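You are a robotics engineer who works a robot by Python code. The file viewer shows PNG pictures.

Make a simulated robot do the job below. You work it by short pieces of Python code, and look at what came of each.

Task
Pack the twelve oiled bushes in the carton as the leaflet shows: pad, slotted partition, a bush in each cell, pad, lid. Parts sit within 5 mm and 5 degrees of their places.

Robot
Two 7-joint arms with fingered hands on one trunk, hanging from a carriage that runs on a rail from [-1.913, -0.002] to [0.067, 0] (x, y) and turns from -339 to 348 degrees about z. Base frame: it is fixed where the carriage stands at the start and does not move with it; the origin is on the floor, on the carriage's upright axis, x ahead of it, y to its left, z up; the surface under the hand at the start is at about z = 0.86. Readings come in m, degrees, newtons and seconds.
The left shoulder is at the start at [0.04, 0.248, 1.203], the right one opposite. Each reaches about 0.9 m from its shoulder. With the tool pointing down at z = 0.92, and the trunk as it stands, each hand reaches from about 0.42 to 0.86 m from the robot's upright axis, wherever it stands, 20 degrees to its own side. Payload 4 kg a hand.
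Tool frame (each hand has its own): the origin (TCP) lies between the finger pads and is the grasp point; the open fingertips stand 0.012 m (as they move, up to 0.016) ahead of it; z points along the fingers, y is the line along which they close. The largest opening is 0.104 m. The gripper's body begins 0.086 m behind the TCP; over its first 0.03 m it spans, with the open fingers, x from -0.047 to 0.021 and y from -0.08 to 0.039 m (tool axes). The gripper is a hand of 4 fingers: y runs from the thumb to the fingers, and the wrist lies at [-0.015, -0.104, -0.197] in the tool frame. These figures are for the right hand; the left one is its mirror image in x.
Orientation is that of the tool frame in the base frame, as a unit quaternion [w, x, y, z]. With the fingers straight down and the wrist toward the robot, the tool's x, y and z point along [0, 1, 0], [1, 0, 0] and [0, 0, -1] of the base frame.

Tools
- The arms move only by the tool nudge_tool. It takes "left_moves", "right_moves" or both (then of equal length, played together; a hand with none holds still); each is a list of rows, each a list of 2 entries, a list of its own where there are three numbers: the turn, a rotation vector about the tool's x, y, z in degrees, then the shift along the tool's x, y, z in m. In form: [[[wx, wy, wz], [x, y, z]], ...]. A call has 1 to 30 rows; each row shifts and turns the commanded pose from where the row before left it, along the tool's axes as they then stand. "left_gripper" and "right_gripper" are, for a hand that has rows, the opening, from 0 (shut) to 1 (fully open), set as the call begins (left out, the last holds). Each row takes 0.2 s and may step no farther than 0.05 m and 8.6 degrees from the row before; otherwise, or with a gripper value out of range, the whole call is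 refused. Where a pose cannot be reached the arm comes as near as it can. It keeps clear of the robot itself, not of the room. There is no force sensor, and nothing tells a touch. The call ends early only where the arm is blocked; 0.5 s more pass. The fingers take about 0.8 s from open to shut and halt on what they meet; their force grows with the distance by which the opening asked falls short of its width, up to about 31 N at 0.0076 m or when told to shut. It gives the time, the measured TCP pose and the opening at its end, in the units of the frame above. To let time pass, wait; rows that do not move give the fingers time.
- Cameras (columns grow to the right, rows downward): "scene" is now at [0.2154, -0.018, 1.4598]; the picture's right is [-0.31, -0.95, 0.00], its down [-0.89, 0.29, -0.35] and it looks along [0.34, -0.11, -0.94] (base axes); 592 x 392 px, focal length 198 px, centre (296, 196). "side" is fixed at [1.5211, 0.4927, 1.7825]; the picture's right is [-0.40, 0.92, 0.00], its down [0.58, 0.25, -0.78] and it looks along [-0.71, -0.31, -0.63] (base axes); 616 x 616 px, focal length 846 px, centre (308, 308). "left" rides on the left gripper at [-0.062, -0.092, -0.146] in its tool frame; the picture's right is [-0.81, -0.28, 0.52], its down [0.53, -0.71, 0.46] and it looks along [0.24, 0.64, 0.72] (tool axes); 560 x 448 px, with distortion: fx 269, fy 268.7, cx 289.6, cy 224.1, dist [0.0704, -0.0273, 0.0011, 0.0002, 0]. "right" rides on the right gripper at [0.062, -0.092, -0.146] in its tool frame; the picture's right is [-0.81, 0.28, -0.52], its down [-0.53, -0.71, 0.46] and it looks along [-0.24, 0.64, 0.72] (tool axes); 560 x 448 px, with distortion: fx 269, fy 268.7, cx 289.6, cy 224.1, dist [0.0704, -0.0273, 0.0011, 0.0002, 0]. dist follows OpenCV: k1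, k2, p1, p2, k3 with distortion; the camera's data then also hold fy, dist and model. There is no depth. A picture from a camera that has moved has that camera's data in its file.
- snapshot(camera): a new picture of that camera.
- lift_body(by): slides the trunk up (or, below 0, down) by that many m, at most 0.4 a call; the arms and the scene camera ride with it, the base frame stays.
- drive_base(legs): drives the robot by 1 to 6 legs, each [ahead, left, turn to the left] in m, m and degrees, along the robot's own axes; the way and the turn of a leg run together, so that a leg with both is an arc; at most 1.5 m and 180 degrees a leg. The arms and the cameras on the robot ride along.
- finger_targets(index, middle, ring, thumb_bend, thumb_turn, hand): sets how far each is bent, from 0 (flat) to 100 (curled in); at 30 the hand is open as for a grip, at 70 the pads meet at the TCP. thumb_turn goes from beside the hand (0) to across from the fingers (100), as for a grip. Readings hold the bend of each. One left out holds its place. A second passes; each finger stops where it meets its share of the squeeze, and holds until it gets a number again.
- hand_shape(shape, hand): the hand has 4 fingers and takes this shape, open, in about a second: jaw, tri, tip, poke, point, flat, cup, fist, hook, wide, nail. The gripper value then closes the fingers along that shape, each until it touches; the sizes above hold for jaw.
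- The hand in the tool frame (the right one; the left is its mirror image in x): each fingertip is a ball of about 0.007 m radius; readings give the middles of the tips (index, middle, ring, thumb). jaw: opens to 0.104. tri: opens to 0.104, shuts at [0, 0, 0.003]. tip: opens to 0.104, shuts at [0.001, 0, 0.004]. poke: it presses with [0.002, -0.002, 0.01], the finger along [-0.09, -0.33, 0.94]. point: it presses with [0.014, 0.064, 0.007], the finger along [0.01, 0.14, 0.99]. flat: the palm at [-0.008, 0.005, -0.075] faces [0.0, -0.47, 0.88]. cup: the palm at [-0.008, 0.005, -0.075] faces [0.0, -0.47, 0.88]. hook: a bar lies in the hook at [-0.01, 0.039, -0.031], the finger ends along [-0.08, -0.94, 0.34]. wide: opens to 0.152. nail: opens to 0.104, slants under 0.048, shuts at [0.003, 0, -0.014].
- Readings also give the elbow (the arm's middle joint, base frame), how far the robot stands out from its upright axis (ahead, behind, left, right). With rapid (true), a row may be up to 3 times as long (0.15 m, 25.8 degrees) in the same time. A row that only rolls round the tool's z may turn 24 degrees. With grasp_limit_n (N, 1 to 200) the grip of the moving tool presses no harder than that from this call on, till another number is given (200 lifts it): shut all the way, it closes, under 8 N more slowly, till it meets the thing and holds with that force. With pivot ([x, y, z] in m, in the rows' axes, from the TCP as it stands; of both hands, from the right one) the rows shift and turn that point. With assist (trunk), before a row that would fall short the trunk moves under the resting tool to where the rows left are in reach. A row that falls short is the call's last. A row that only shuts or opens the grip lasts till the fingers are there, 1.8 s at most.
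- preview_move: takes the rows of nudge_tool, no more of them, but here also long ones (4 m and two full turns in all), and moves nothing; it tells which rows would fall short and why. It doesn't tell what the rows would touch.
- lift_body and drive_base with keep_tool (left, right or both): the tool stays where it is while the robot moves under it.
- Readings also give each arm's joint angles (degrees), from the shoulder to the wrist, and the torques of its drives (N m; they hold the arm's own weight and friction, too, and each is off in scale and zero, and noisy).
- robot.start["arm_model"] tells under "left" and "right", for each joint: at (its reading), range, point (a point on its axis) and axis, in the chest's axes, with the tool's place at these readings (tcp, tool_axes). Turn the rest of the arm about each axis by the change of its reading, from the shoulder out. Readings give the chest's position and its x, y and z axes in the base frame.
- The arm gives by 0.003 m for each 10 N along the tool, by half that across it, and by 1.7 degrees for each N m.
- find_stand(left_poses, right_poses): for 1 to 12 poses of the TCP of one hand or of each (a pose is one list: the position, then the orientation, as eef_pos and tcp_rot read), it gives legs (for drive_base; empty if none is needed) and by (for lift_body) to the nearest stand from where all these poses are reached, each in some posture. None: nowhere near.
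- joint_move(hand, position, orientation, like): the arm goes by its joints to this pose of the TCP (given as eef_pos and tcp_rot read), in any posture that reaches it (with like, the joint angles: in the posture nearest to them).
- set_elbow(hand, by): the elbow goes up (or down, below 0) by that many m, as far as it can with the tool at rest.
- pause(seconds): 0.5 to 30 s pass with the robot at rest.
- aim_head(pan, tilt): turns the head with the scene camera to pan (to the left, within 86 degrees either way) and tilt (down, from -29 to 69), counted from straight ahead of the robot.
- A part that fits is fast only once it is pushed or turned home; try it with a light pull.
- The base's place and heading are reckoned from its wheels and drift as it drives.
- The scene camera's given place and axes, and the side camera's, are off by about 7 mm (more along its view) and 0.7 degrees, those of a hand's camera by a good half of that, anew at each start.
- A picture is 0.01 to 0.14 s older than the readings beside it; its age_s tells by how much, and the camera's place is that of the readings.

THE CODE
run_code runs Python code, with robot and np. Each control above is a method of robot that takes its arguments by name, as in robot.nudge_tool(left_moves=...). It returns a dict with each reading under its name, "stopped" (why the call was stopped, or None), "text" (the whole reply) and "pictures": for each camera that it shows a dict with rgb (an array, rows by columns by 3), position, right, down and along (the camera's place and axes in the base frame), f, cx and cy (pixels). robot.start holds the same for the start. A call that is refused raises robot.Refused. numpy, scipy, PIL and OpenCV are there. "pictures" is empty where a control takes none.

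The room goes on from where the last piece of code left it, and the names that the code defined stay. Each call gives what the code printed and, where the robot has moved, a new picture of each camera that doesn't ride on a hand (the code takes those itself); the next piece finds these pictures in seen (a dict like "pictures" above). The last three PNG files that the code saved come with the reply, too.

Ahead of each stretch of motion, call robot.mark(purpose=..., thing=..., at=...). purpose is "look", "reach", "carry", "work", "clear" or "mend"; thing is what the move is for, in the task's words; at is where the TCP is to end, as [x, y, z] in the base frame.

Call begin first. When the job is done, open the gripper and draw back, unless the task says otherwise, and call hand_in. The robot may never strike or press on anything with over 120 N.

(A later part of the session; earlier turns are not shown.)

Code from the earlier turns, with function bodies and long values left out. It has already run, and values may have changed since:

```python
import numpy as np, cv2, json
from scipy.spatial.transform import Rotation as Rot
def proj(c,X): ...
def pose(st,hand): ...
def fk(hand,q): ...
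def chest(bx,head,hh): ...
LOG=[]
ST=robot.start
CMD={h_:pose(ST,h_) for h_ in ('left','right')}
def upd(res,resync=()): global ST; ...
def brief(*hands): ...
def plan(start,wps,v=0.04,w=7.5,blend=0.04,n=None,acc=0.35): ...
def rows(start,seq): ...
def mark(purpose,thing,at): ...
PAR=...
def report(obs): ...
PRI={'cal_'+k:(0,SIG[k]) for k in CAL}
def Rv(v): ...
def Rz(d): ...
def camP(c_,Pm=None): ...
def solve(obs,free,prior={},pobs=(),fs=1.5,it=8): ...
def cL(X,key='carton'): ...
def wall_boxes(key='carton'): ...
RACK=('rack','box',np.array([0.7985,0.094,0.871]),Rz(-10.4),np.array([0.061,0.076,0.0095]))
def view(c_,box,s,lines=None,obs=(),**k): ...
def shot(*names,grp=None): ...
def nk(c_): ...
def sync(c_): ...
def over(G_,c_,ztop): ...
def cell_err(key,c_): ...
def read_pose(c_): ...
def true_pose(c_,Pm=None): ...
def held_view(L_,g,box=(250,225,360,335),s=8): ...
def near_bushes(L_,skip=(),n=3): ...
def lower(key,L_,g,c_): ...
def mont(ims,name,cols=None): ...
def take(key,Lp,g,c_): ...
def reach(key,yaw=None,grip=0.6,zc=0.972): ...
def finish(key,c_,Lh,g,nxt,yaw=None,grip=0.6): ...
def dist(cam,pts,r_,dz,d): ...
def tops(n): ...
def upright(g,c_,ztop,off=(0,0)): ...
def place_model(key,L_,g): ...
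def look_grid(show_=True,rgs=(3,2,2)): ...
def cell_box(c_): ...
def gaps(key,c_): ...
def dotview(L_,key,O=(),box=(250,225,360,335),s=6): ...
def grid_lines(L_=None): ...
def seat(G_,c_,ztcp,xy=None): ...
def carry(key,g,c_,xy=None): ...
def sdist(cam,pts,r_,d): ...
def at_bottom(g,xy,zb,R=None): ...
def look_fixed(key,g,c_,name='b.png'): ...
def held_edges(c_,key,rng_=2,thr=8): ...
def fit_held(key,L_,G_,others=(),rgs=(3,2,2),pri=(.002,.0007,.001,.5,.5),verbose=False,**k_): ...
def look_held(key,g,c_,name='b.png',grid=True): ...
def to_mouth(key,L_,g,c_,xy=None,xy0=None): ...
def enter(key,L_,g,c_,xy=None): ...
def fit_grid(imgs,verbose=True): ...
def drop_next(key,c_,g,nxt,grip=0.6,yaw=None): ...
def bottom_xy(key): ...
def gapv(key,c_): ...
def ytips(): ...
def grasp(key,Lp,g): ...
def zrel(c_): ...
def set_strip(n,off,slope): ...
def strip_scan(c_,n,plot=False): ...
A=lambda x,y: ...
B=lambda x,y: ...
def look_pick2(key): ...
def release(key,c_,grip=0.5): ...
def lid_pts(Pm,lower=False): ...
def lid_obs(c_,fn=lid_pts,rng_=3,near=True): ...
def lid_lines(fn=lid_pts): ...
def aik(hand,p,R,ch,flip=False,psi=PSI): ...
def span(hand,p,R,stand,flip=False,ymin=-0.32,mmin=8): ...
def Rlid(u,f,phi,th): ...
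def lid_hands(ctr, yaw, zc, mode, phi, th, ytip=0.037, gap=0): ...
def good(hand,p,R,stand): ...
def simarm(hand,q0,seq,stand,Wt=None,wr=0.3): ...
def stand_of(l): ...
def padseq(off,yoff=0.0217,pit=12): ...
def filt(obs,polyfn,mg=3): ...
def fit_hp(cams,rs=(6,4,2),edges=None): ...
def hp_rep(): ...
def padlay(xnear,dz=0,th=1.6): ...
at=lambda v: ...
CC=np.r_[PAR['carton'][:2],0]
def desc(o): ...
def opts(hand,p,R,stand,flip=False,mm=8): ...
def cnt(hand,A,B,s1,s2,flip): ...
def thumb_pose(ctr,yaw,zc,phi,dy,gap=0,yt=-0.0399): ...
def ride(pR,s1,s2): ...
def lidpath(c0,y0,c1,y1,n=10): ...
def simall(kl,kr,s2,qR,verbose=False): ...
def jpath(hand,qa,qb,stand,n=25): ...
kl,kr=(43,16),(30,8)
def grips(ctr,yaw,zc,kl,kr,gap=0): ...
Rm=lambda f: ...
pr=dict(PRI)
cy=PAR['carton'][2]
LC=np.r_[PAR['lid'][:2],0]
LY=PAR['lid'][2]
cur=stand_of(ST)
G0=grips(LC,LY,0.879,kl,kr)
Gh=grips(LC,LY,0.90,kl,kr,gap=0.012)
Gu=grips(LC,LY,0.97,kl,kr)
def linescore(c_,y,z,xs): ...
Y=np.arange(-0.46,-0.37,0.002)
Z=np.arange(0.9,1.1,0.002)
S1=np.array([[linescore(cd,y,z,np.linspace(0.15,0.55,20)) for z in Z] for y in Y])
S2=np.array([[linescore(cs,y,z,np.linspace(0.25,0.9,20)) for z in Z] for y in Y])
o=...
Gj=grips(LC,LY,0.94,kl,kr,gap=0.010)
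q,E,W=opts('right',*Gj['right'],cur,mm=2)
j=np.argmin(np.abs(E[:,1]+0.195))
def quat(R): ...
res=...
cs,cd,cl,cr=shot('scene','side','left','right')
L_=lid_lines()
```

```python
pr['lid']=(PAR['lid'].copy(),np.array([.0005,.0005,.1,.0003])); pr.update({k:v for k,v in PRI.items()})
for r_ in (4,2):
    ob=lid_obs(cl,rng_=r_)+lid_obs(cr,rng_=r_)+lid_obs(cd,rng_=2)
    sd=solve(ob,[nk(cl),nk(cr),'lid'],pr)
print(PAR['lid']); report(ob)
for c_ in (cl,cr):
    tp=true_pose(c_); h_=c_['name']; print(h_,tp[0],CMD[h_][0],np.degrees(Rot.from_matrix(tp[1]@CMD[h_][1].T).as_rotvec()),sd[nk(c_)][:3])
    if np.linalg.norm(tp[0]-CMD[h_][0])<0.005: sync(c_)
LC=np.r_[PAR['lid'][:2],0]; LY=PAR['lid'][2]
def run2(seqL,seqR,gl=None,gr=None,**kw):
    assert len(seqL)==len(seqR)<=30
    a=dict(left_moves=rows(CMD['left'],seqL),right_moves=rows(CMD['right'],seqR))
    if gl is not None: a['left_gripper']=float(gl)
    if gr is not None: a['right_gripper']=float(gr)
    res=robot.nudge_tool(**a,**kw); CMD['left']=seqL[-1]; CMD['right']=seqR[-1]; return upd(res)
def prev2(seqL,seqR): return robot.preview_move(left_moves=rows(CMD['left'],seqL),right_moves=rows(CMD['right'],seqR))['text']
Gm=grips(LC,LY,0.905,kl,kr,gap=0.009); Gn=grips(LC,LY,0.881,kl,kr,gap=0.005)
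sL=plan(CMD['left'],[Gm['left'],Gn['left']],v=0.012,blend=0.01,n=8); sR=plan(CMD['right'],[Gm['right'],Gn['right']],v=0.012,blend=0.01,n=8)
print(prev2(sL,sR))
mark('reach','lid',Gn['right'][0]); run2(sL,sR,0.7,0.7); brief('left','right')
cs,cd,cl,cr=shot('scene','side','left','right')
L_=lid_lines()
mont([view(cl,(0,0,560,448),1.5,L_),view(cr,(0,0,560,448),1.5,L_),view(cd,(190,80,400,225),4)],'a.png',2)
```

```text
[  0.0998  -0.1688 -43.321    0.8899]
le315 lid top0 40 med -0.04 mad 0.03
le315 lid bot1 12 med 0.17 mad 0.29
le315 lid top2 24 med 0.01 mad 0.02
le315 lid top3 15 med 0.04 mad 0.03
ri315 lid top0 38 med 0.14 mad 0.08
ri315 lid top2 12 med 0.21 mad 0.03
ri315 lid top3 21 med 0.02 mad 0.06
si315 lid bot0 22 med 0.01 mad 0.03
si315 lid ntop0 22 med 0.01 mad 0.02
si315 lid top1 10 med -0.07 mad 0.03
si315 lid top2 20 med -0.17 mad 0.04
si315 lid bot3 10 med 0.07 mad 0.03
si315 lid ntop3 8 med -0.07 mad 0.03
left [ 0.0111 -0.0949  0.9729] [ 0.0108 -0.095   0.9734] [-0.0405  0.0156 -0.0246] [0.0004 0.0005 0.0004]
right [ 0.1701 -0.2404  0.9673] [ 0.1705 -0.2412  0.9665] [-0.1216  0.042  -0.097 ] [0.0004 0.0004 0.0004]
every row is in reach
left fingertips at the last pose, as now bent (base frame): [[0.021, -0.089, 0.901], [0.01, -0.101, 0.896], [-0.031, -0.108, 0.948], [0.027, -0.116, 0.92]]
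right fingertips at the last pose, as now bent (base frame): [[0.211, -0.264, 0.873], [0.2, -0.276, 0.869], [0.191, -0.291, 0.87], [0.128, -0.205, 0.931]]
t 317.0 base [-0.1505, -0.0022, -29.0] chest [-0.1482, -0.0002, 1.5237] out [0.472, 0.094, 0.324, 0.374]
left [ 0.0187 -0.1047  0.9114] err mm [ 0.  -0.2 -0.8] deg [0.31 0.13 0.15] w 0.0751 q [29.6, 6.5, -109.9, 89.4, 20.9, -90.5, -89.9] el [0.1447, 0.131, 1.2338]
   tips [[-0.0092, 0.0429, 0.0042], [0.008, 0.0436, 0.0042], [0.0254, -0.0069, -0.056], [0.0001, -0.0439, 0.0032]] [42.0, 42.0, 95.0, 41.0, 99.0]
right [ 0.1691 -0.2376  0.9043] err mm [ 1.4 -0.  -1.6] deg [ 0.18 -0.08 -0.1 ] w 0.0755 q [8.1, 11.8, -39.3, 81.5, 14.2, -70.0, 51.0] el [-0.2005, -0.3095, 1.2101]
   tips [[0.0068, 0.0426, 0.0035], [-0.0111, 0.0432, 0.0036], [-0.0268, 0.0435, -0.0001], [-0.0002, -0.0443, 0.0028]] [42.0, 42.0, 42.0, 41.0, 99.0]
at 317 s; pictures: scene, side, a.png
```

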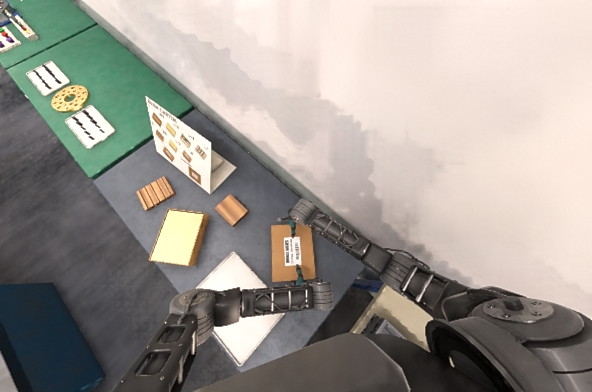

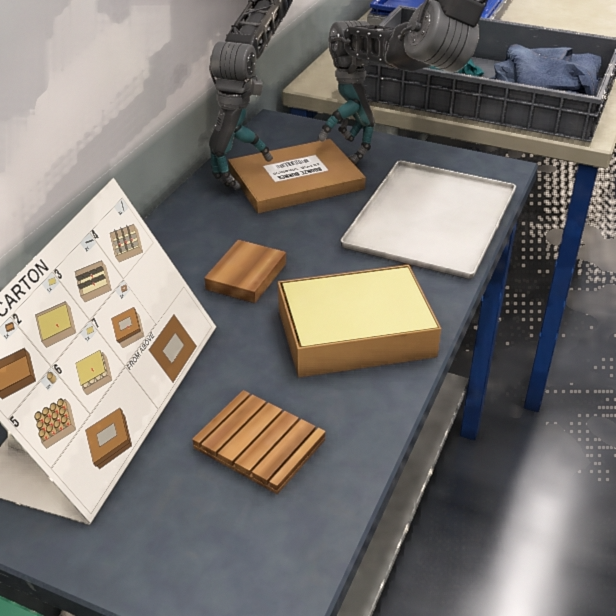

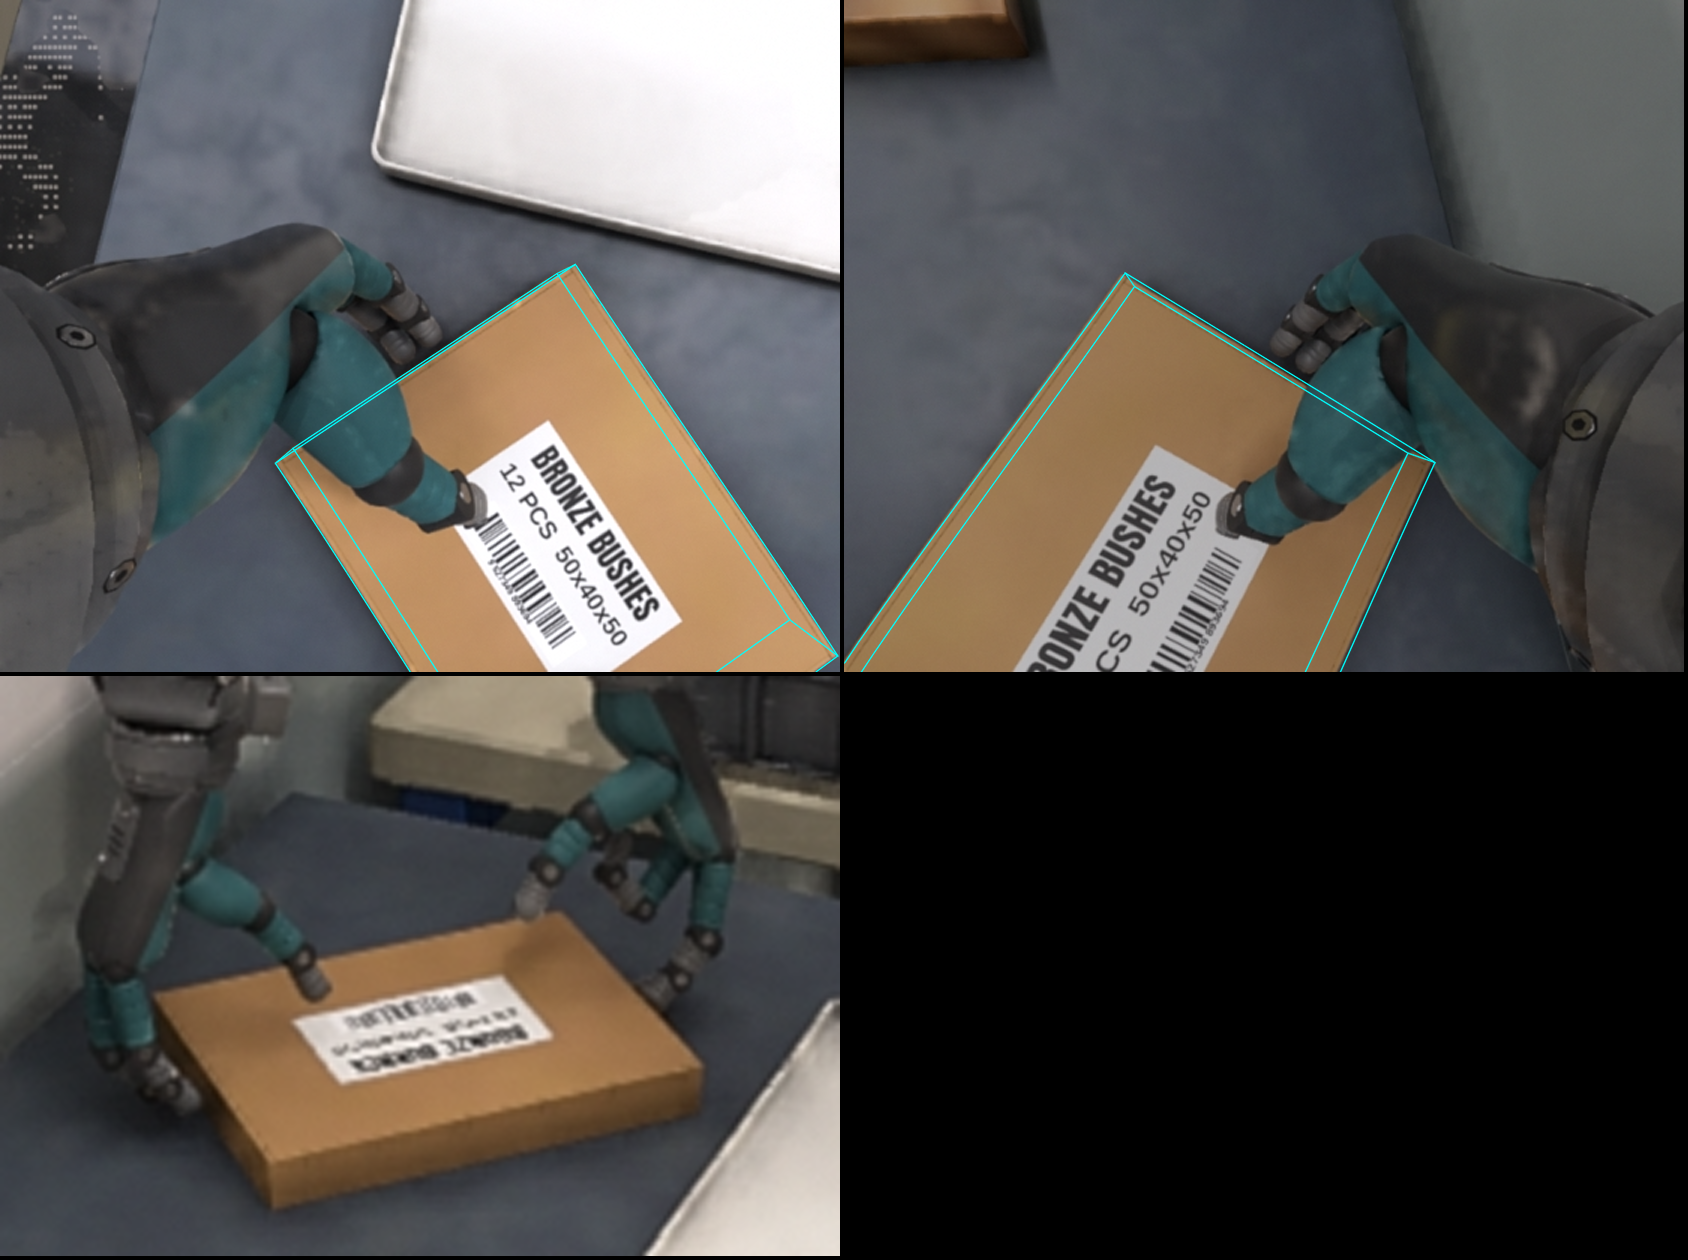

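```python
dat=[]
for i in range(1,len(LOG)):
    a_,b_=LOG[i-1],LOG[i]
    if np.abs(np.array(a_['robot x, y, heading'])-b_['robot x, y, heading']).max()>0.5 or abs(a_['chest position'][2]-b_['chest position'][2])>0.006 or abs(a_['chest position'][0]-b_['chest position'][0])>0.006: continue
    for h_ in ('left','right'):
        qa_,qb_=np.array(a_[h_+'_joint angles']),np.array(b_[h_+'_joint angles']); d=np.linalg.norm(np.array(a_[h_+'_eef_pos'])-b_[h_+'_eef_pos'])
        if 0.012<d<0.1 and np.abs(qa_-qb_).max()<25:
            qm=(qa_+qb_)/2; t,Rt,P_,A_=fk(h_,qm); J=np.vstack([np.cross(A_,t-P_).T,A_.T]); n_=np.linalg.svd(J)[2][-1]; n_*=np.sign(n_[2])
            dat.append((i,h_,qm,qb_-qa_,n_,d,b_['time']-a_['time']))
for i,h_,qm,dq,n_,d,dt in dat[:12]+dat[-16:]: print(i,h_,np.round(qm).astype(int),np.round(dq,1),'null %.2f'%(n_@dq),'d %.3f dt %.1f'%(d,dt))
```

```text
4 left [ 33  -2 -99  85   6 -93 -69] [-3.6  2.3  7.2 -3.3 -5.   4.3 -7.5] null 11.41 d 0.041 dt 1.2
6 left [ 31   0 -97  89  -7 -98 -74] [ -0.7   3.   -2.8  11.1 -20.7 -12.5  -3.3] null 11.71 d 0.089 dt 2.4
8 left [  59   63  -96  115   48  -48 -157] [-7.1 -5.7 -2.4 -9.9 -7.8  8.7  1.5] null 0.72 d 0.079 dt 2.3
9 left [  55   66  -97  113   44  -42 -158] [-0.8 11.2 -1.1  6.6  0.4  4.  -3.7] null 0.37 d 0.066 dt 2.8
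13 left [ 57  54 -73  60 124 -58 -89] [ -6.6 -10.4   2.7 -15.5   1.1   0.9 -10.3] null 3.08 d 0.085 dt 1.7
15 left [ 56  54 -72  60 124 -58 -89] [ 4.8  9.9 -0.7 15.6 -1.9 -0.7 10.5] null -0.52 d 0.080 dt 1.8
17 left [  43   83  -78  103  123  -65 -118] [-1.2 -6.7 -5.5 -7.8 -0.8  4.3 -4.9] null -3.51 d 0.062 dt 1.8
22 left [ 55  52 -74  51 128 -60 -97] [-1.4 -2.7  0.7 -4.3 -0.1  0.  -2.8] null 0.80 d 0.021 dt 1.1
25 left [  43   83  -79  112  118  -58 -108] [-4.7 -5.9 -2.4 -6.8 -2.6  5.5 -3.2] null 1.24 d 0.063 dt 2.1
29 left [  54   53  -72   48  129  -59 -104] [-1.1 -3.3  0.9 -5.1  0.3 -0.6 -2.9] null 0.75 d 0.020 dt 1.0
32 left [  61   97 -113  137   -7  -30   69] [-0.7 -5.2 -4.  -4.8 -9.1 -0.5  9.2] null 0.81 d 0.036 dt 1.5
33 left [  60   92 -116  132  -16  -31   79] [ -1.6  -4.7  -2.6  -4.4 -10.3  -1.5  10.9] null 0.42 d 0.030 dt 1.7
100 left [ 22  62 -56  78  26 -32  65] [-0.5 -2.2  0.1 -3.3 -1.2  1.4  0.3] null 0.32 d 0.017 dt 1.3
101 left [ 22  59 -56  74  25 -30  64] [ 0.1 -3.5 -0.4 -5.4 -0.7  2.8 -1.2] null 0.44 d 0.022 dt 1.5
106 left [ 12  60 -51  96  10 -46  79] [-0.1 -2.4 -0.3 -2.7 -1.8  0.9  0.2] null 0.22 d 0.016 dt 1.2
107 left [ 12  57 -51  92   8 -44  79] [-0.2 -3.3 -0.2 -5.  -1.6  2.4  0.1] null 0.52 d 0.026 dt 1.4
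112 left [  5  68 -48  94  12 -35  80] [ 0.1 -2.1 -0.3 -3.  -0.5  1.7 -0.6] null 0.22 d 0.018 dt 1.1
114 left [  5  65 -48  90  10 -33  80] [ 0.2 -2.5 -0.1 -3.  -1.4  1.1 -0.3] null 0.23 d 0.016 dt 1.1
120 left [  9  67 -46  83  23 -28  66] [-0.1 -2.   0.  -2.  -1.4  0.7  0. ] null 0.17 d 0.015 dt 1.1
121 left [  8  64 -46  80  21 -27  66] [ 0.  -3.8  0.1 -4.8 -2.4  2.4 -0.2] null 0.33 d 0.021 dt 1.4
126 left [ -5  64 -38 101   6 -43  80] [ 1.  -1.7 -0.7 -2.5  0.6  1.1 -1.5] null 0.20 d 0.013 dt 1.1
127 left [ -4  61 -38  98   5 -41  79] [ 0.1 -3.9 -0.5 -5.  -3.8  2.9  0. ] null 0.39 d 0.026 dt 1.8
130 left [ 40  14 -92  65  19 -73 -57] [ 0.6  0.8  1.1 -5.5  0.9  6.2 -3. ] null 0.42 d 0.043 dt 2.1
133 left [  39   71 -110   82  -71  -25  -22] [ -5.5  -9.2  -0.1 -11.8  -4.5  -6.3   4.6] null 1.17 d 0.048 dt 2.1
136 left [  35   69 -110   80  -72  -29  -22] [-1.1  5.3 -0.1  7.2  1.1 -2.2 -3.5] null 0.82 d 0.037 dt 1.1
137 left [  37   71 -111   84  -67  -29  -28] [ 5.1 -1.8 -1.7  1.   7.9  2.4 -7. ] null -3.67 d 0.040 dt 2.0
142 left [  31    8 -110   96   21  -95  -89] [ -2.2  -3.1  -0.8 -13.4  -0.8   8.9  -2.3] null 0.04 d 0.062 dt 2.2
142 right [  6  10 -36  87  12 -76  49] [  3.5   2.6  -7.1 -11.2   3.4  11.    4. ] null -10.62 d 0.062 dt 2.2
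at 317 s; pictures: none, as the robot has not moved
```

```python
pr.update(PRI)
for r_ in (4,2):
    ob=lid_obs(cl,rng_=r_)+lid_obs(cr,rng_=r_)
    sd=solve(ob,[nk(cl),nk(cr)],pr)
report(ob)
TIP={}
for c_ in (cl,cr):
    tp=true_pose(c_); h_=c_['name']; TIP[h_]=np.array(ST[h_+'_fingertips'])
    print(h_,np.round((tp[0]-CMD[h_][0])*1000,1),np.degrees(Rot.from_matrix(tp[1]@CMD[h_][1].T).as_rotvec())); print(np.round(cL(tp[0]+TIP[h_]@tp[1].T,'lid')*1000,1))
    if np.linalg.norm(tp[0]-CMD[h_][0])<0.004: sync(c_)
Gs=grips(LC,LY,0.880,kl,kr,gap=-0.002)
for lab,dzarm,dztr in (('arms',0.08,0),('trunk',0,0.08)):
  for s2 in ((0.06,0),(0.06,8),(0.06,14)):
    txt=''
    for h_ in ('left','right'):
        s1=(cur[0],cur[1],cur[2]+dztr); st2=(s2[0],s2[1],cur[2]+dztr)
        a=simarm(h_,ST[h_+'_joint angles'],plan(CMD[h_],[Gs[h_],(Gs[h_][0]+[0,0,dzarm+1e-4],Gs[h_][1])],blend=0.002),cur); q_=a[-1][0]
        ys=[(chest(s1[0]+(st2[0]-s1[0])*t,s1[1]+(st2[1]-s1[1])*t,0)[1]@fk(h_,q_)[2][3])[1] for t in np.linspace(0,1,6)]
        c_,Rc=ride((np.r_[LC[:2],0.96],Rz(LY)),s1,st2); y_=LY+st2[1]-s1[1]
        c=simarm(h_,q_,[grips(c,y,c[2],kl,kr)[h_] for c,y in lidpath(c_,y_,np.r_[CC[:2],0.95],cy)],st2)
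        txt+='\n   %s lifted %s elbow y %.3f drive %.3f | carry %.3f end %s e%.4f'%(h_,np.round(q_).astype(int),a[-1][1][3,1],min(ys),min(x[1][3,1] for x in c),np.round(c[-1][0]).astype(int),c[-1][2])
    print(lab,s2,np.round(c_,3),round(y_),txt)
```

```text
Traceback (most recent call last):
  File "code32", line 19, in visible
    for name,kind,*g in OCC():
                        ~~~^^
  File "code69", line 9, in <lambda>
    OCC=lambda:[strip_box(n) for n in STR]+wall_boxes()+[RACK]+[(k_,'cyl',PAR[k_][:3],0.0265,PAR[k_][2]-0.05,PAR[k_][2]+0.001) for k_ in ACTIVE]
                ~~~~~~~~~^^^
  File "code32", line 66, in strip_box
    d=PAR['s'+n]; Hh,t=PAR['sdim'][2:4]; return (n,'box',sX(PAR,n,[0,0,-Hh/2]),sR(d),np.array([slen(PAR,n)/2,t/2,Hh/2])+grow)
                                                         ~~^^^^^^^^^^^^^^^^^^^
  File "code31", line 12, in sX
    d=Pm['s'+n]; return np.array(loc,float)@sR(d).T+d[:3]
                                            ~~^^^
TypeError: 'list' object is not callable
at 317 s; pictures: none, as the robot has not moved
```

```python
sR=lambda d:Rz(d[3])
OCC=lambda:wall_boxes()+[RACK]
for r_ in (4,2):
    ob=lid_obs(cl,rng_=r_)+lid_obs(cr,rng_=r_)
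    sd=solve(ob,[nk(cl),nk(cr)],pr)
report(ob)
TIP={}
for c_ in (cl,cr):
    tp=true_pose(c_); h_=c_['name']; TIP[h_]=np.array(ST[h_+'_fingertips'])
    print(h_,np.round((tp[0]-CMD[h_][0])*1000,1),np.degrees(Rot.from_matrix(tp[1]@CMD[h_][1].T).as_rotvec())); print(np.round(cL(tp[0]+TIP[h_]@tp[1].T,'lid')*1000,1))
    if np.linalg.norm(tp[0]-CMD[h_][0])<0.004: sync(c_)
Gs=grips(LC,LY,0.880,kl,kr,gap=-0.002)
for lab,dzarm,dztr in (('arms',0.08,0),('trunk',0,0.08)):
  for s2 in ((0.06,0),(0.06,8),(0.06,14)):
    txt=''
    for h_ in ('left','right'):
        s1=(cur[0],cur[1],cur[2]+dztr); st2=(s2[0],s2[1],cur[2]+dztr)
        a=simarm(h_,ST[h_+'_joint angles'],plan(CMD[h_],[Gs[h_],(Gs[h_][0]+[0,0,dzarm+1e-4],Gs[h_][1])],blend=0.002),cur); q_=a[-1][0]
        ys=[(chest(s1[0]+(st2[0]-s1[0])*t,s1[1]+(st2[1]-s1[1])*t,0)[1]@fk(h_,q_)[2][3])[1] for t in np.linspace(0,1,6)]
        c_,Rc=ride((np.r_[LC[:2],0.96],Rz(LY)),s1,st2); y_=LY+st2[1]-s1[1]
        c=simarm(h_,q_,[grips(c,y,c[2],kl,kr)[h_] for c,y in lidpath(c_,y_,np.r_[CC[:2],0.95],cy)],st2)
        txt+='\n   %s lifted %s elbow y %.3f drive %.3f | carry %.3f end %s e%.4f'%(h_,np.round(q_).astype(int),a[-1][1][3,1],min(ys),min(x[1][3,1] for x in c),np.round(c[-1][0]).astype(int),c[-1][2])
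    print(lab,s2,np.round(c_,3),round(y_),txt)
```

```text
le317 lid top0 40 med 0.06 mad 0.04
le317 lid bot1 15 med 0.12 mad 0.09
le317 lid top2 20 med 0.07 mad 0.03
ri317 lid top0 30 med 0.01 mad 0.10
ri317 lid top2 15 med 0.06 mad 0.03
ri317 lid top3 19 med 0.04 mad 0.08
left [ 0.  -0.5 -0.3] [0.3472 0.031  0.1539]
[[-131.5    8.5  883.6]
 [-132.    -7.9  878.3]
 [-135.7  -46.5  948.8]
 [ -68.4  -17.   938.2]]
right [ 0.1 -0.3  0.4] [ 0.1731 -0.0695 -0.1524]
[[132.    6.4 883.1]
 [132.4 -11.2 880.1]
 [134.4 -27.2 880.9]
 [ 57.1  -6.6 925.8]]
arms (0.06, 0) [ 0.359 -0.027  0.96 ] -14 
   left lifted [  34    9 -107  104   24 -102  -89] elbow y 0.132 drive 0.132 | carry 0.296 end [  62   50 -120  113   26  -59 -142] e0.0000
   right lifted [  7  15 -38  98  15 -83  54] elbow y -0.323 drive -0.329 | carry -0.300 end [ 22 -10 -34  64  -3 -80  90] e0.0000
arms (0.06, 8) [0.36  0.014 0.96 ] -6 
   left lifted [  34    9 -107  104   24 -102  -89] elbow y 0.132 drive 0.132 | carry 0.320 end [  63   42 -118  108   30  -58 -148] e0.0000
   right lifted [  7  15 -38  98  15 -83  54] elbow y -0.323 drive -0.329 | carry -0.286 end [ 17  -4 -29  74  -2 -82  92] e0.0000
arms (0.06, 14) [0.356 0.046 0.96 ] 0 
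   left lifted [  34    9 -107  104   24 -102  -89] elbow y 0.132 drive 0.132 | carry 0.334 end [  64   36 -118  104   33  -58 -153] e0.0000
   right lifted [  7  15 -38  98  15 -83  54] elbow y -0.323 drive -0.329 | carry -0.273 end [ 13   0 -25  80  -2 -84  94] e0.0000
trunk (0.06, 0) [ 0.359 -0.027  0.96 ] -14 
   left lifted [  30    6 -110   89   21  -90  -90] elbow y 0.129 drive 0.129 | carry 0.280 end [  57   41 -124   98   22  -51 -136] e0.0000
   right lifted [  7  12 -39  83  14 -70  52] elbow y -0.311 drive -0.316 | carry -0.285 end [ 26 -13 -33  42  -4 -63  91] e0.0000
trunk (0.06, 8) [0.36  0.014 0.96 ] -6 
   left lifted [  30    6 -110   89   21  -90  -90] elbow y 0.129 drive 0.129 | carry 0.302 end [  58   33 -123   93   27  -49 -143] e0.0000
   right lifted [  7  12 -39  83  14 -70  52] elbow y -0.311 drive -0.315 | carry -0.271 end [ 20  -6 -29  55  -3 -68  93] e0.0000
trunk (0.06, 14) [0.356 0.046 0.96 ] 0 
   left lifted [  30    6 -110   89   21  -90  -90] elbow y 0.129 drive 0.129 | carry 0.315 end [  59   28 -123   89   30  -49 -149] e0.0000
   right lifted [  7  12 -39  83  14 -70  52] elbow y -0.311 drive -0.316 | carry -0.258 end [ 15  -2 -25  63  -3 -70  95] e0.0000
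at 317 s; pictures: none, as the robot has not moved
```

```python
Ee=np.array(ST['right_elbow'])
Lw=[(np.array([-0.4,-0.397,z]),np.array([0.2,-0.397,z])) for z in (1.17,1.21,1.25)]
mont([view(cs,(330,210,480,330),8,Lw,pts=[Ee],rad=0.05)],'a.png',1)
print(camP(cs)['position'])
for l in LOG[:3]+LOG[-6:]: print(l['stands out'],l['right_elbow'],l['robot x, y, heading'],l['right_joint torques'])
```

```text
[ 0.0208 -0.1184  1.7948]
[0.712, 0.094, 0.642, 0.395] [0.3498, -0.3218, 1.4956] [-0.0022, -0.0027, -0.1] [20.84, 0.77, 7.88, -0.7, -0.46, -0.06, 0.13]
[0.711, 0.094, 0.642, 0.395] [0.3498, -0.3218, 1.4956] [-0.0022, -0.0027, -0.1] [20.9, 0.98, 8.01, -0.74, -0.52, -0.19, 0.23]
[0.711, 0.094, 0.505, 0.395] [0.3498, -0.3218, 1.4956] [-0.0022, -0.0027, -0.1] [20.23, 1.47, 8.08, -0.56, -0.5, -0.22, 0.19]
[0.592, 0.094, 0.611, 0.318] [0.0768, -0.2769, 1.6128] [-0.1506, -0.0021, -28.9] [17.76, 4.14, 6.82, -0.8, -0.43, -0.24, 0.11]
[0.592, 0.094, 0.337, 0.318] [0.0768, -0.2769, 1.6128] [-0.1505, -0.0022, -29.0] [17.29, 5.02, 7.01, -0.78, -0.41, -0.29, 0.16]
[0.448, 0.094, 0.337, 0.337] [-0.1463, -0.3054, 1.2155] [-0.1505, -0.0022, -29.0] [11.14, -4.37, 2.75, 6.8, 0.03, 0.48, 0.12]
[0.448, 0.094, 0.337, 0.322] [-0.1568, -0.2828, 1.2103] [-0.1505, -0.0022, -29.0] [10.75, -3.87, 1.26, 7.01, -0.13, 0.61, 0.16]
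[0.48, 0.094, 0.337, 0.356] [-0.2089, -0.2933, 1.2031] [-0.1505, -0.0022, -29.0] [10.22, -2.24, 1.14, 6.76, -0.06, 0.45, 0.16]
[0.472, 0.094, 0.324, 0.374] [-0.2005, -0.3095, 1.2101] [-0.1505, -0.0022, -29.0] [10.3, -0.91, 1.83, 6.86, -0.04, 0.51, 0.17]
at 317 s; pictures: a.png
```

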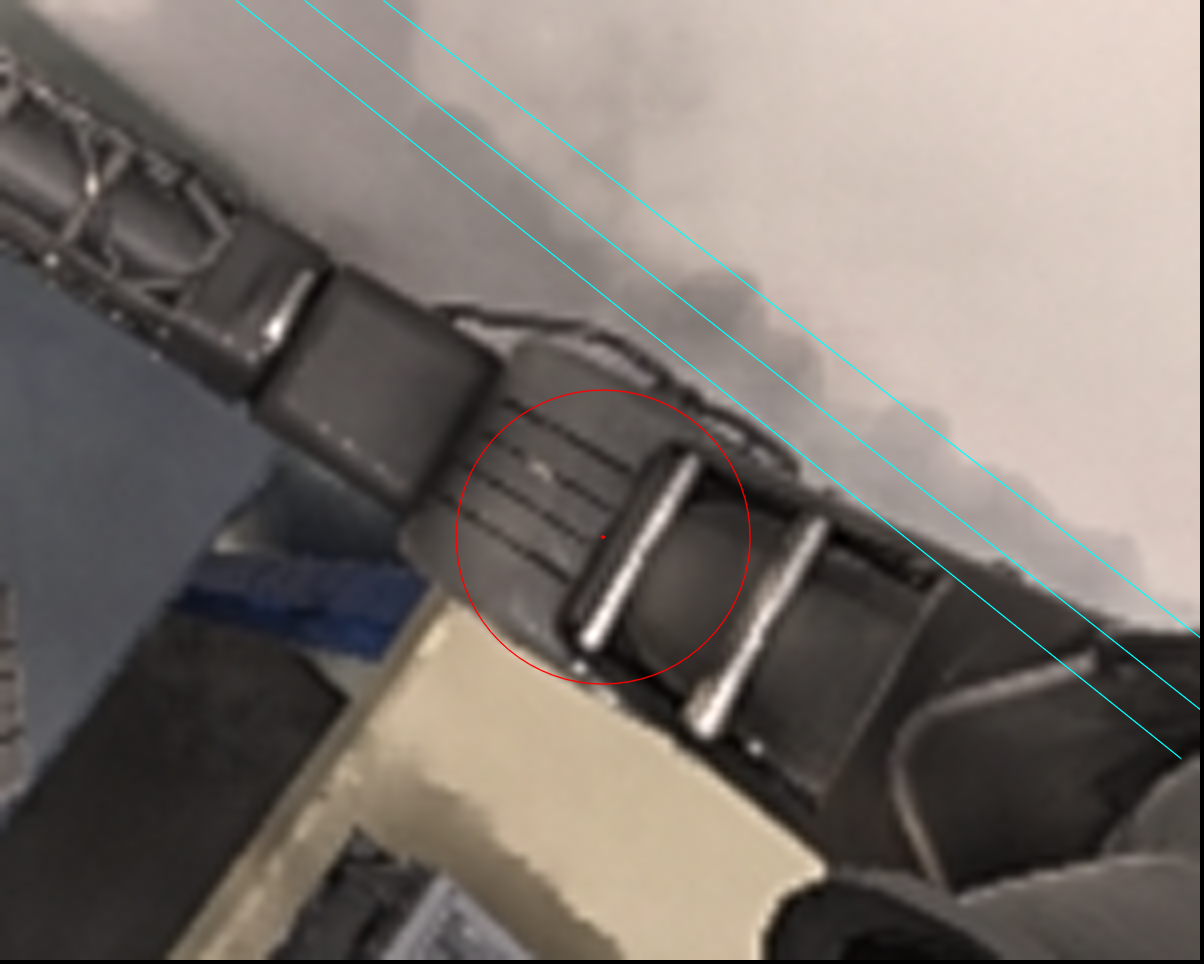

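```python
Rl_=Rz(PAR['lid'][2]); tq0={h_:np.array(ST[h_+'_joint torques']) for h_ in ('left','right')}; p0={h_:pose(ST,h_) for h_ in ('left','right')}
tg={}
for h_,s in (('left',-1),('right',1)):
    p,R=CMD[h_]; m=cL(p+TIP[h_][:2]@R.T,'lid').mean(0)
    want=np.array([s*(PAR['ldim'][0]/2+0.007-0.0045),0,0.880]); tg[h_]=(p+Rl_@(want-m),R); print(h_,np.round((want-m)*1000,1))
c0={h_:CMD[h_] for h_ in tg}
mark('reach','lid',tg['right'][0])
run2(plan(CMD['left'],[tg['left']],n=3),plan(CMD['right'],[tg['right']],n=3)); brief('left','right')
for h_ in tg:
    p,R=pose(ST,h_); print(h_,'asked',np.round((tg[h_][0]-c0[h_][0])@Rl_*1000,1),'went',np.round((p-p0[h_][0])@Rl_*1000,1),'dtq',np.array(ST[h_+'_joint torques'])-tq0[h_]); print(np.round((np.array(ST[h_+'_fingertips'])-TIP[h_])*1000,1))
cs,cd,cl,cr=shot('scene','side','left','right')
L_=lid_lines()
mont([view(cl,(150,130,450,400),2.7,L_),view(cr,(130,130,430,400),2.7,L_),view(cd,(190,80,400,225),4,L_)],'a.png',2)
```

```text
left [ 9.2 -0.3 -0.9]
right [-9.6  2.4 -1.6]
t 318.1 base [-0.1505, -0.0022, -29.0] chest [-0.1482, -0.0002, 1.5237] out [0.465, 0.094, 0.322, 0.373]
left [ 0.0242 -0.109   0.9104] err mm [-0.9  2.5 -0.6] deg [ 0.08  0.23 -0.14] w 0.0757 q [30.0, 6.2, -109.4, 88.5, 21.5, -90.1, -90.7] el [0.1448, 0.1249, 1.2354]
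   tips [[-0.0089, 0.0437, 0.0042], [0.0078, 0.0448, 0.0045], [0.0254, -0.0069, -0.056], [0.0001, -0.0439, 0.0032]] [41.0, 41.0, 95.0, 41.0, 99.0]
right [ 0.1645 -0.2308  0.9031] err mm [ 2.1 -1.3 -1.5] deg [-0.15 -0.2   0.03] w 0.0764 q [7.1, 11.7, -39.7, 82.3, 13.2, -69.8, 51.8] el [-0.2017, -0.3086, 1.2059]
   tips [[0.0056, 0.0447, 0.0043], [-0.0113, 0.0436, 0.0035], [-0.0268, 0.0435, -0.0001], [-0.0002, -0.0443, 0.0028]] [41.0, 42.0, 42.0, 41.0, 99.0]
left asked [ 9.2 -0.3 -0.9] went [ 7.   0.6 -1. ] dtq [ 1.42 -0.72  0.86 -0.91 -0.53  0.09 -0.08]
[[ 0.3  0.8  0. ]
 [-0.2  1.2  0.3]
 [ 0.   0.   0. ]
 [ 0.   0.   0. ]]
right asked [-9.6  2.4 -1.6] went [-8.   1.8 -1.2] dtq [-2.64 -0.37 -1.29 -0.39  0.42 -0.35  0.  ]
[[-1.2  2.1  0.8]
 [-0.2  0.4 -0.1]
 [ 0.   0.   0. ]
 [ 0.   0.   0. ]]
at 318 s; pictures: scene, side, a.png
```

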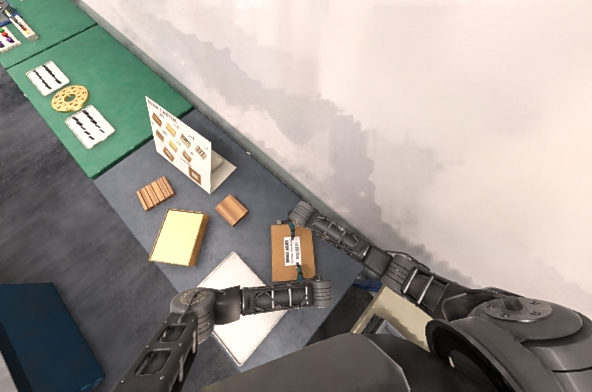

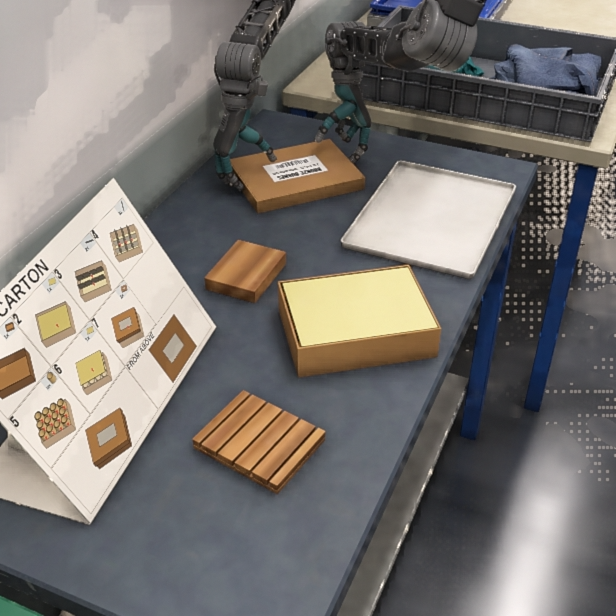

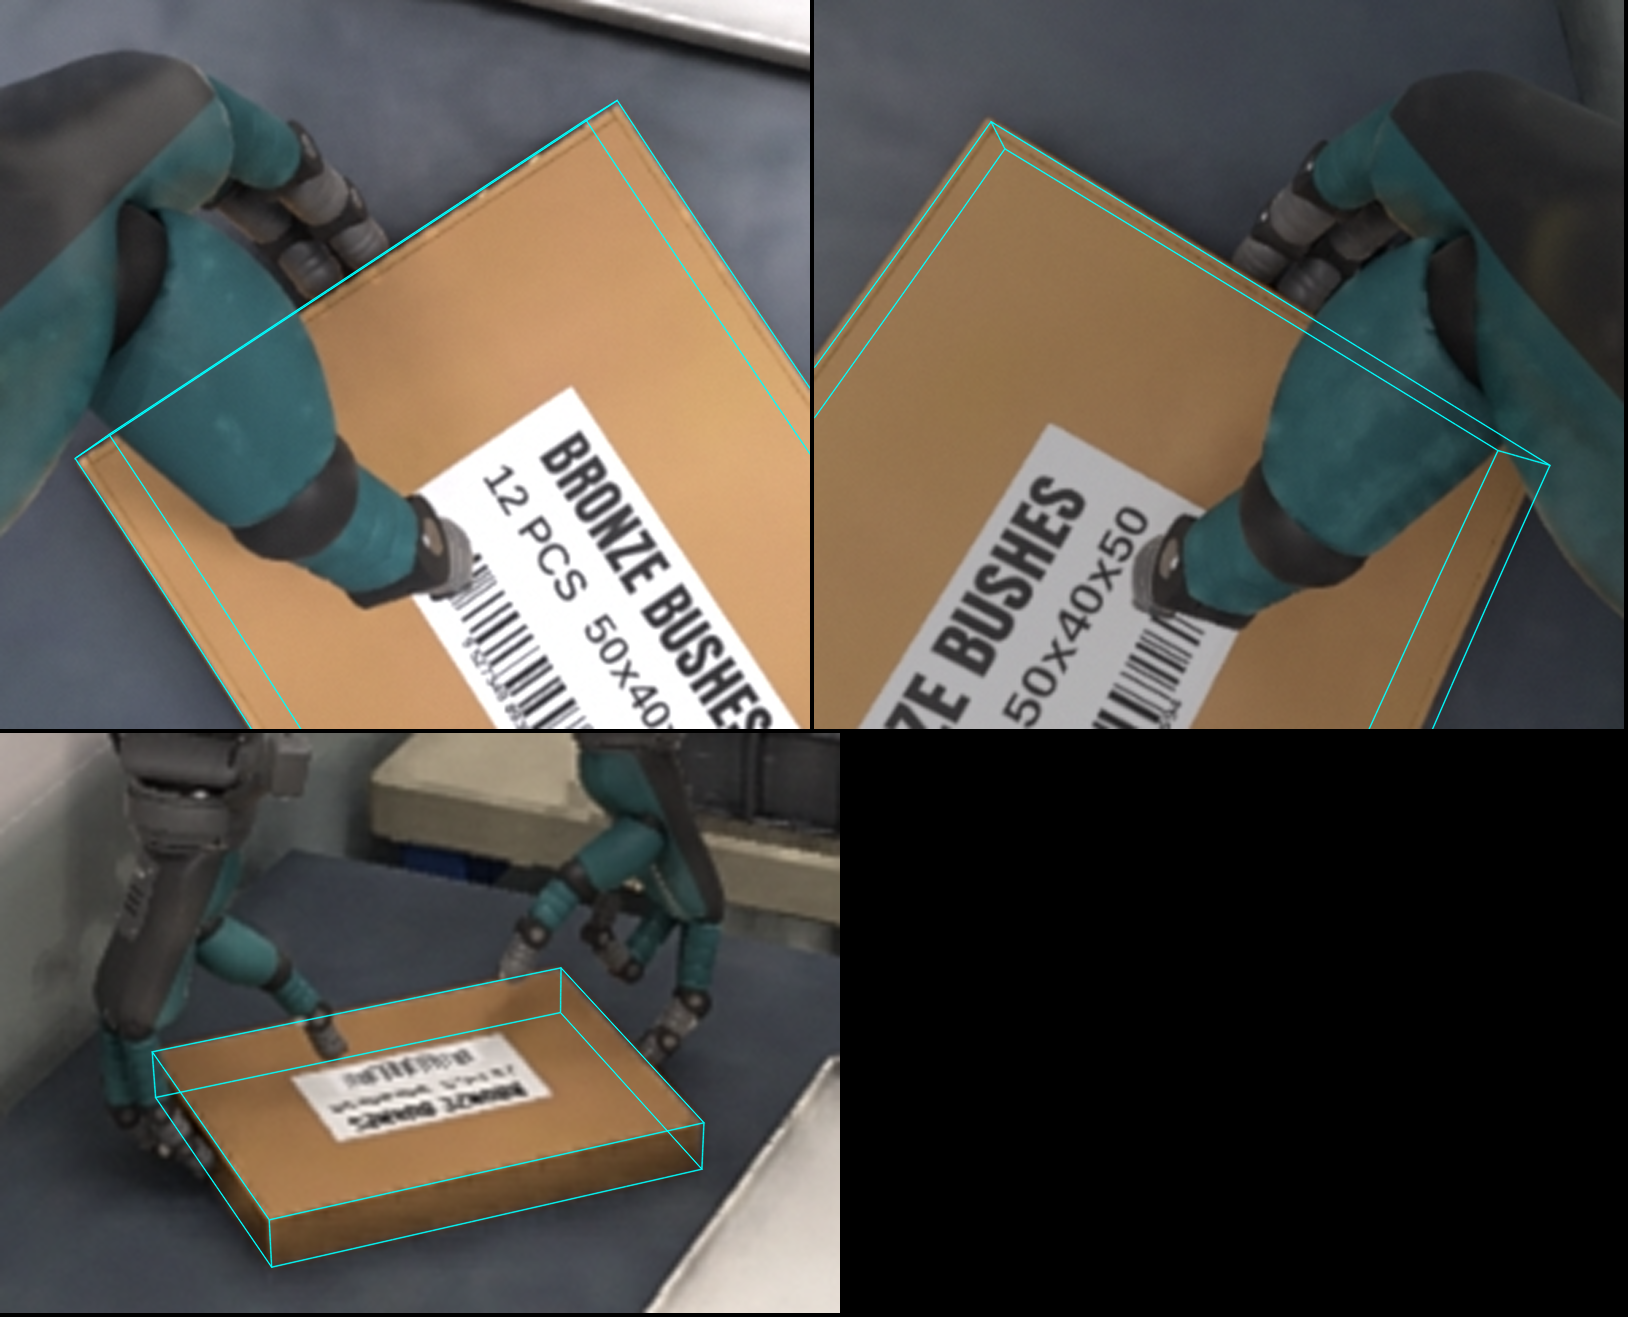

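```python
def force(h_,dtq):
    t,Rt,P_,A_=fk(h_,ST[h_+'_joint angles']); pt=t+Rt@np.array([0,0.044,0.004]); J=np.cross(A_,pt-P_)
    F=np.linalg.lstsq(J,dtq,rcond=None)[0]; return Rz(ST['robot x, y, heading'][2])@F, np.round(J@F-dtq,2)
for h_ in ('left','right'):
    F,r_=force(h_,np.array(ST[h_+'_joint torques'])-tq0[h_]); print(h_,np.round(F@Rl_,1),r_)
PAR['hl']=np.r_[PAR['lid'][:2],PAR['lid'][3],0,0,np.radians(PAR['lid'][2])]
def hl_pts(Pm,lower=False):
    L,W,Hh=Pm['ldim']; d=Pm['hl']; z=-Hh if lower else 0
    return np.array([[L/2,W/2,z],[-L/2,W/2,z],[-L/2,-W/2,z],[L/2,-W/2,z]])@Rv(d[3:]).T+d[:3]
def hl_rep(key='carton'):
    Rr=Rz(PAR[key][2]).T@Rv(PAR['hl'][3:]); print('lid centre (%s frame, mm)'%key,np.round(cL(PAR['hl'][:3],key)*1000,1),'yaw/pitch/roll',np.round(Rot.from_matrix(Rr).as_euler('ZYX',degrees=True),2))
for r_ in (5,3,2):
    ob=lid_obs(cl,hl_pts,rng_=r_)+lid_obs(cr,hl_pts,rng_=r_)+lid_obs(cd,hl_pts,rng_=min(r_,3))+lid_obs(cs,hl_pts,rng_=2)
    sd=solve(ob,[nk(cl),nk(cr),nk(cs),'hl'],PRI)
hl_rep('lid'); report(ob); print(sd['hl'])
for c_ in (cl,cr):
    tp=true_pose(c_); h_=c_['name']; print(h_,np.round((tp[0]-CMD[h_][0])@Rl_*1000,1)); print(np.round((tp[0]+np.array(ST[h_+'_fingertips'])[:3]@tp[1].T-PAR['hl'][:3])@Rv(PAR['hl'][3:])*1000,1))
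L_=lid_lines(hl_pts)
mont([view(cl,(150,130,560,448),2,L_,ob),view(cr,(0,130,430,448),2,L_,ob),view(cd,(190,80,400,225),4,L_,ob)],'a.png',2)
```

```text
left [ 3.  -1.1 -1.9] [ 0.05  0.33 -0.01  0.41 -0.18  0.34  0.03]
right [-3.7 -0.4 -0. ] [ 0.22 -0.07 -0.06 -0.2   0.19 -0.3  -0.06]
lid centre (lid frame, mm) [  1.    0.1 889.7] yaw/pitch/roll [ 0.07 -0.01  0.19]
le318 lid top0 40 med 0.07 mad 0.05
le318 lid bot1 15 med -0.04 mad 0.05
le318 lid top2 21 med 0.05 mad 0.03
le318 lid top3 2 med -0.15 mad 0.03
ri318 lid top0 32 med 0.05 mad 0.04
ri318 lid top2 15 med 0.15 mad 0.04
ri318 lid top3 17 med -0.02 mad 0.05
si318 lid bot0 22 med -0.03 mad 0.03
si318 lid ntop0 22 med -0.06 mad 0.03
si318 lid top1 9 med -0.09 mad 0.04
si318 lid top2 12 med -0.36 mad 0.03
si318 lid bot3 5 med 0.03 mad 0.04
si318 lid ntop3 8 med -0.14 mad 0.06
sc318 lid top0 10 med -0.12 mad 0.11
sc318 lid top2 6 med -0.09 mad 0.04
[0.0004 0.0004 0.0003 0.0037 0.0024 0.0018]
left [-1.1  0.4 -0.3]
[[-125.1    8.4   -7.9]
 [-125.7   -7.4  -13.4]
 [-128.5  -46.2   58.2]]
right [ 1.6 -0.1 -0.8]
[[124.4   7.3 -10.9]
 [123.8  -9.6 -11.9]
 [125.4 -25.4 -10.9]]
at 318 s; pictures: a.png
```

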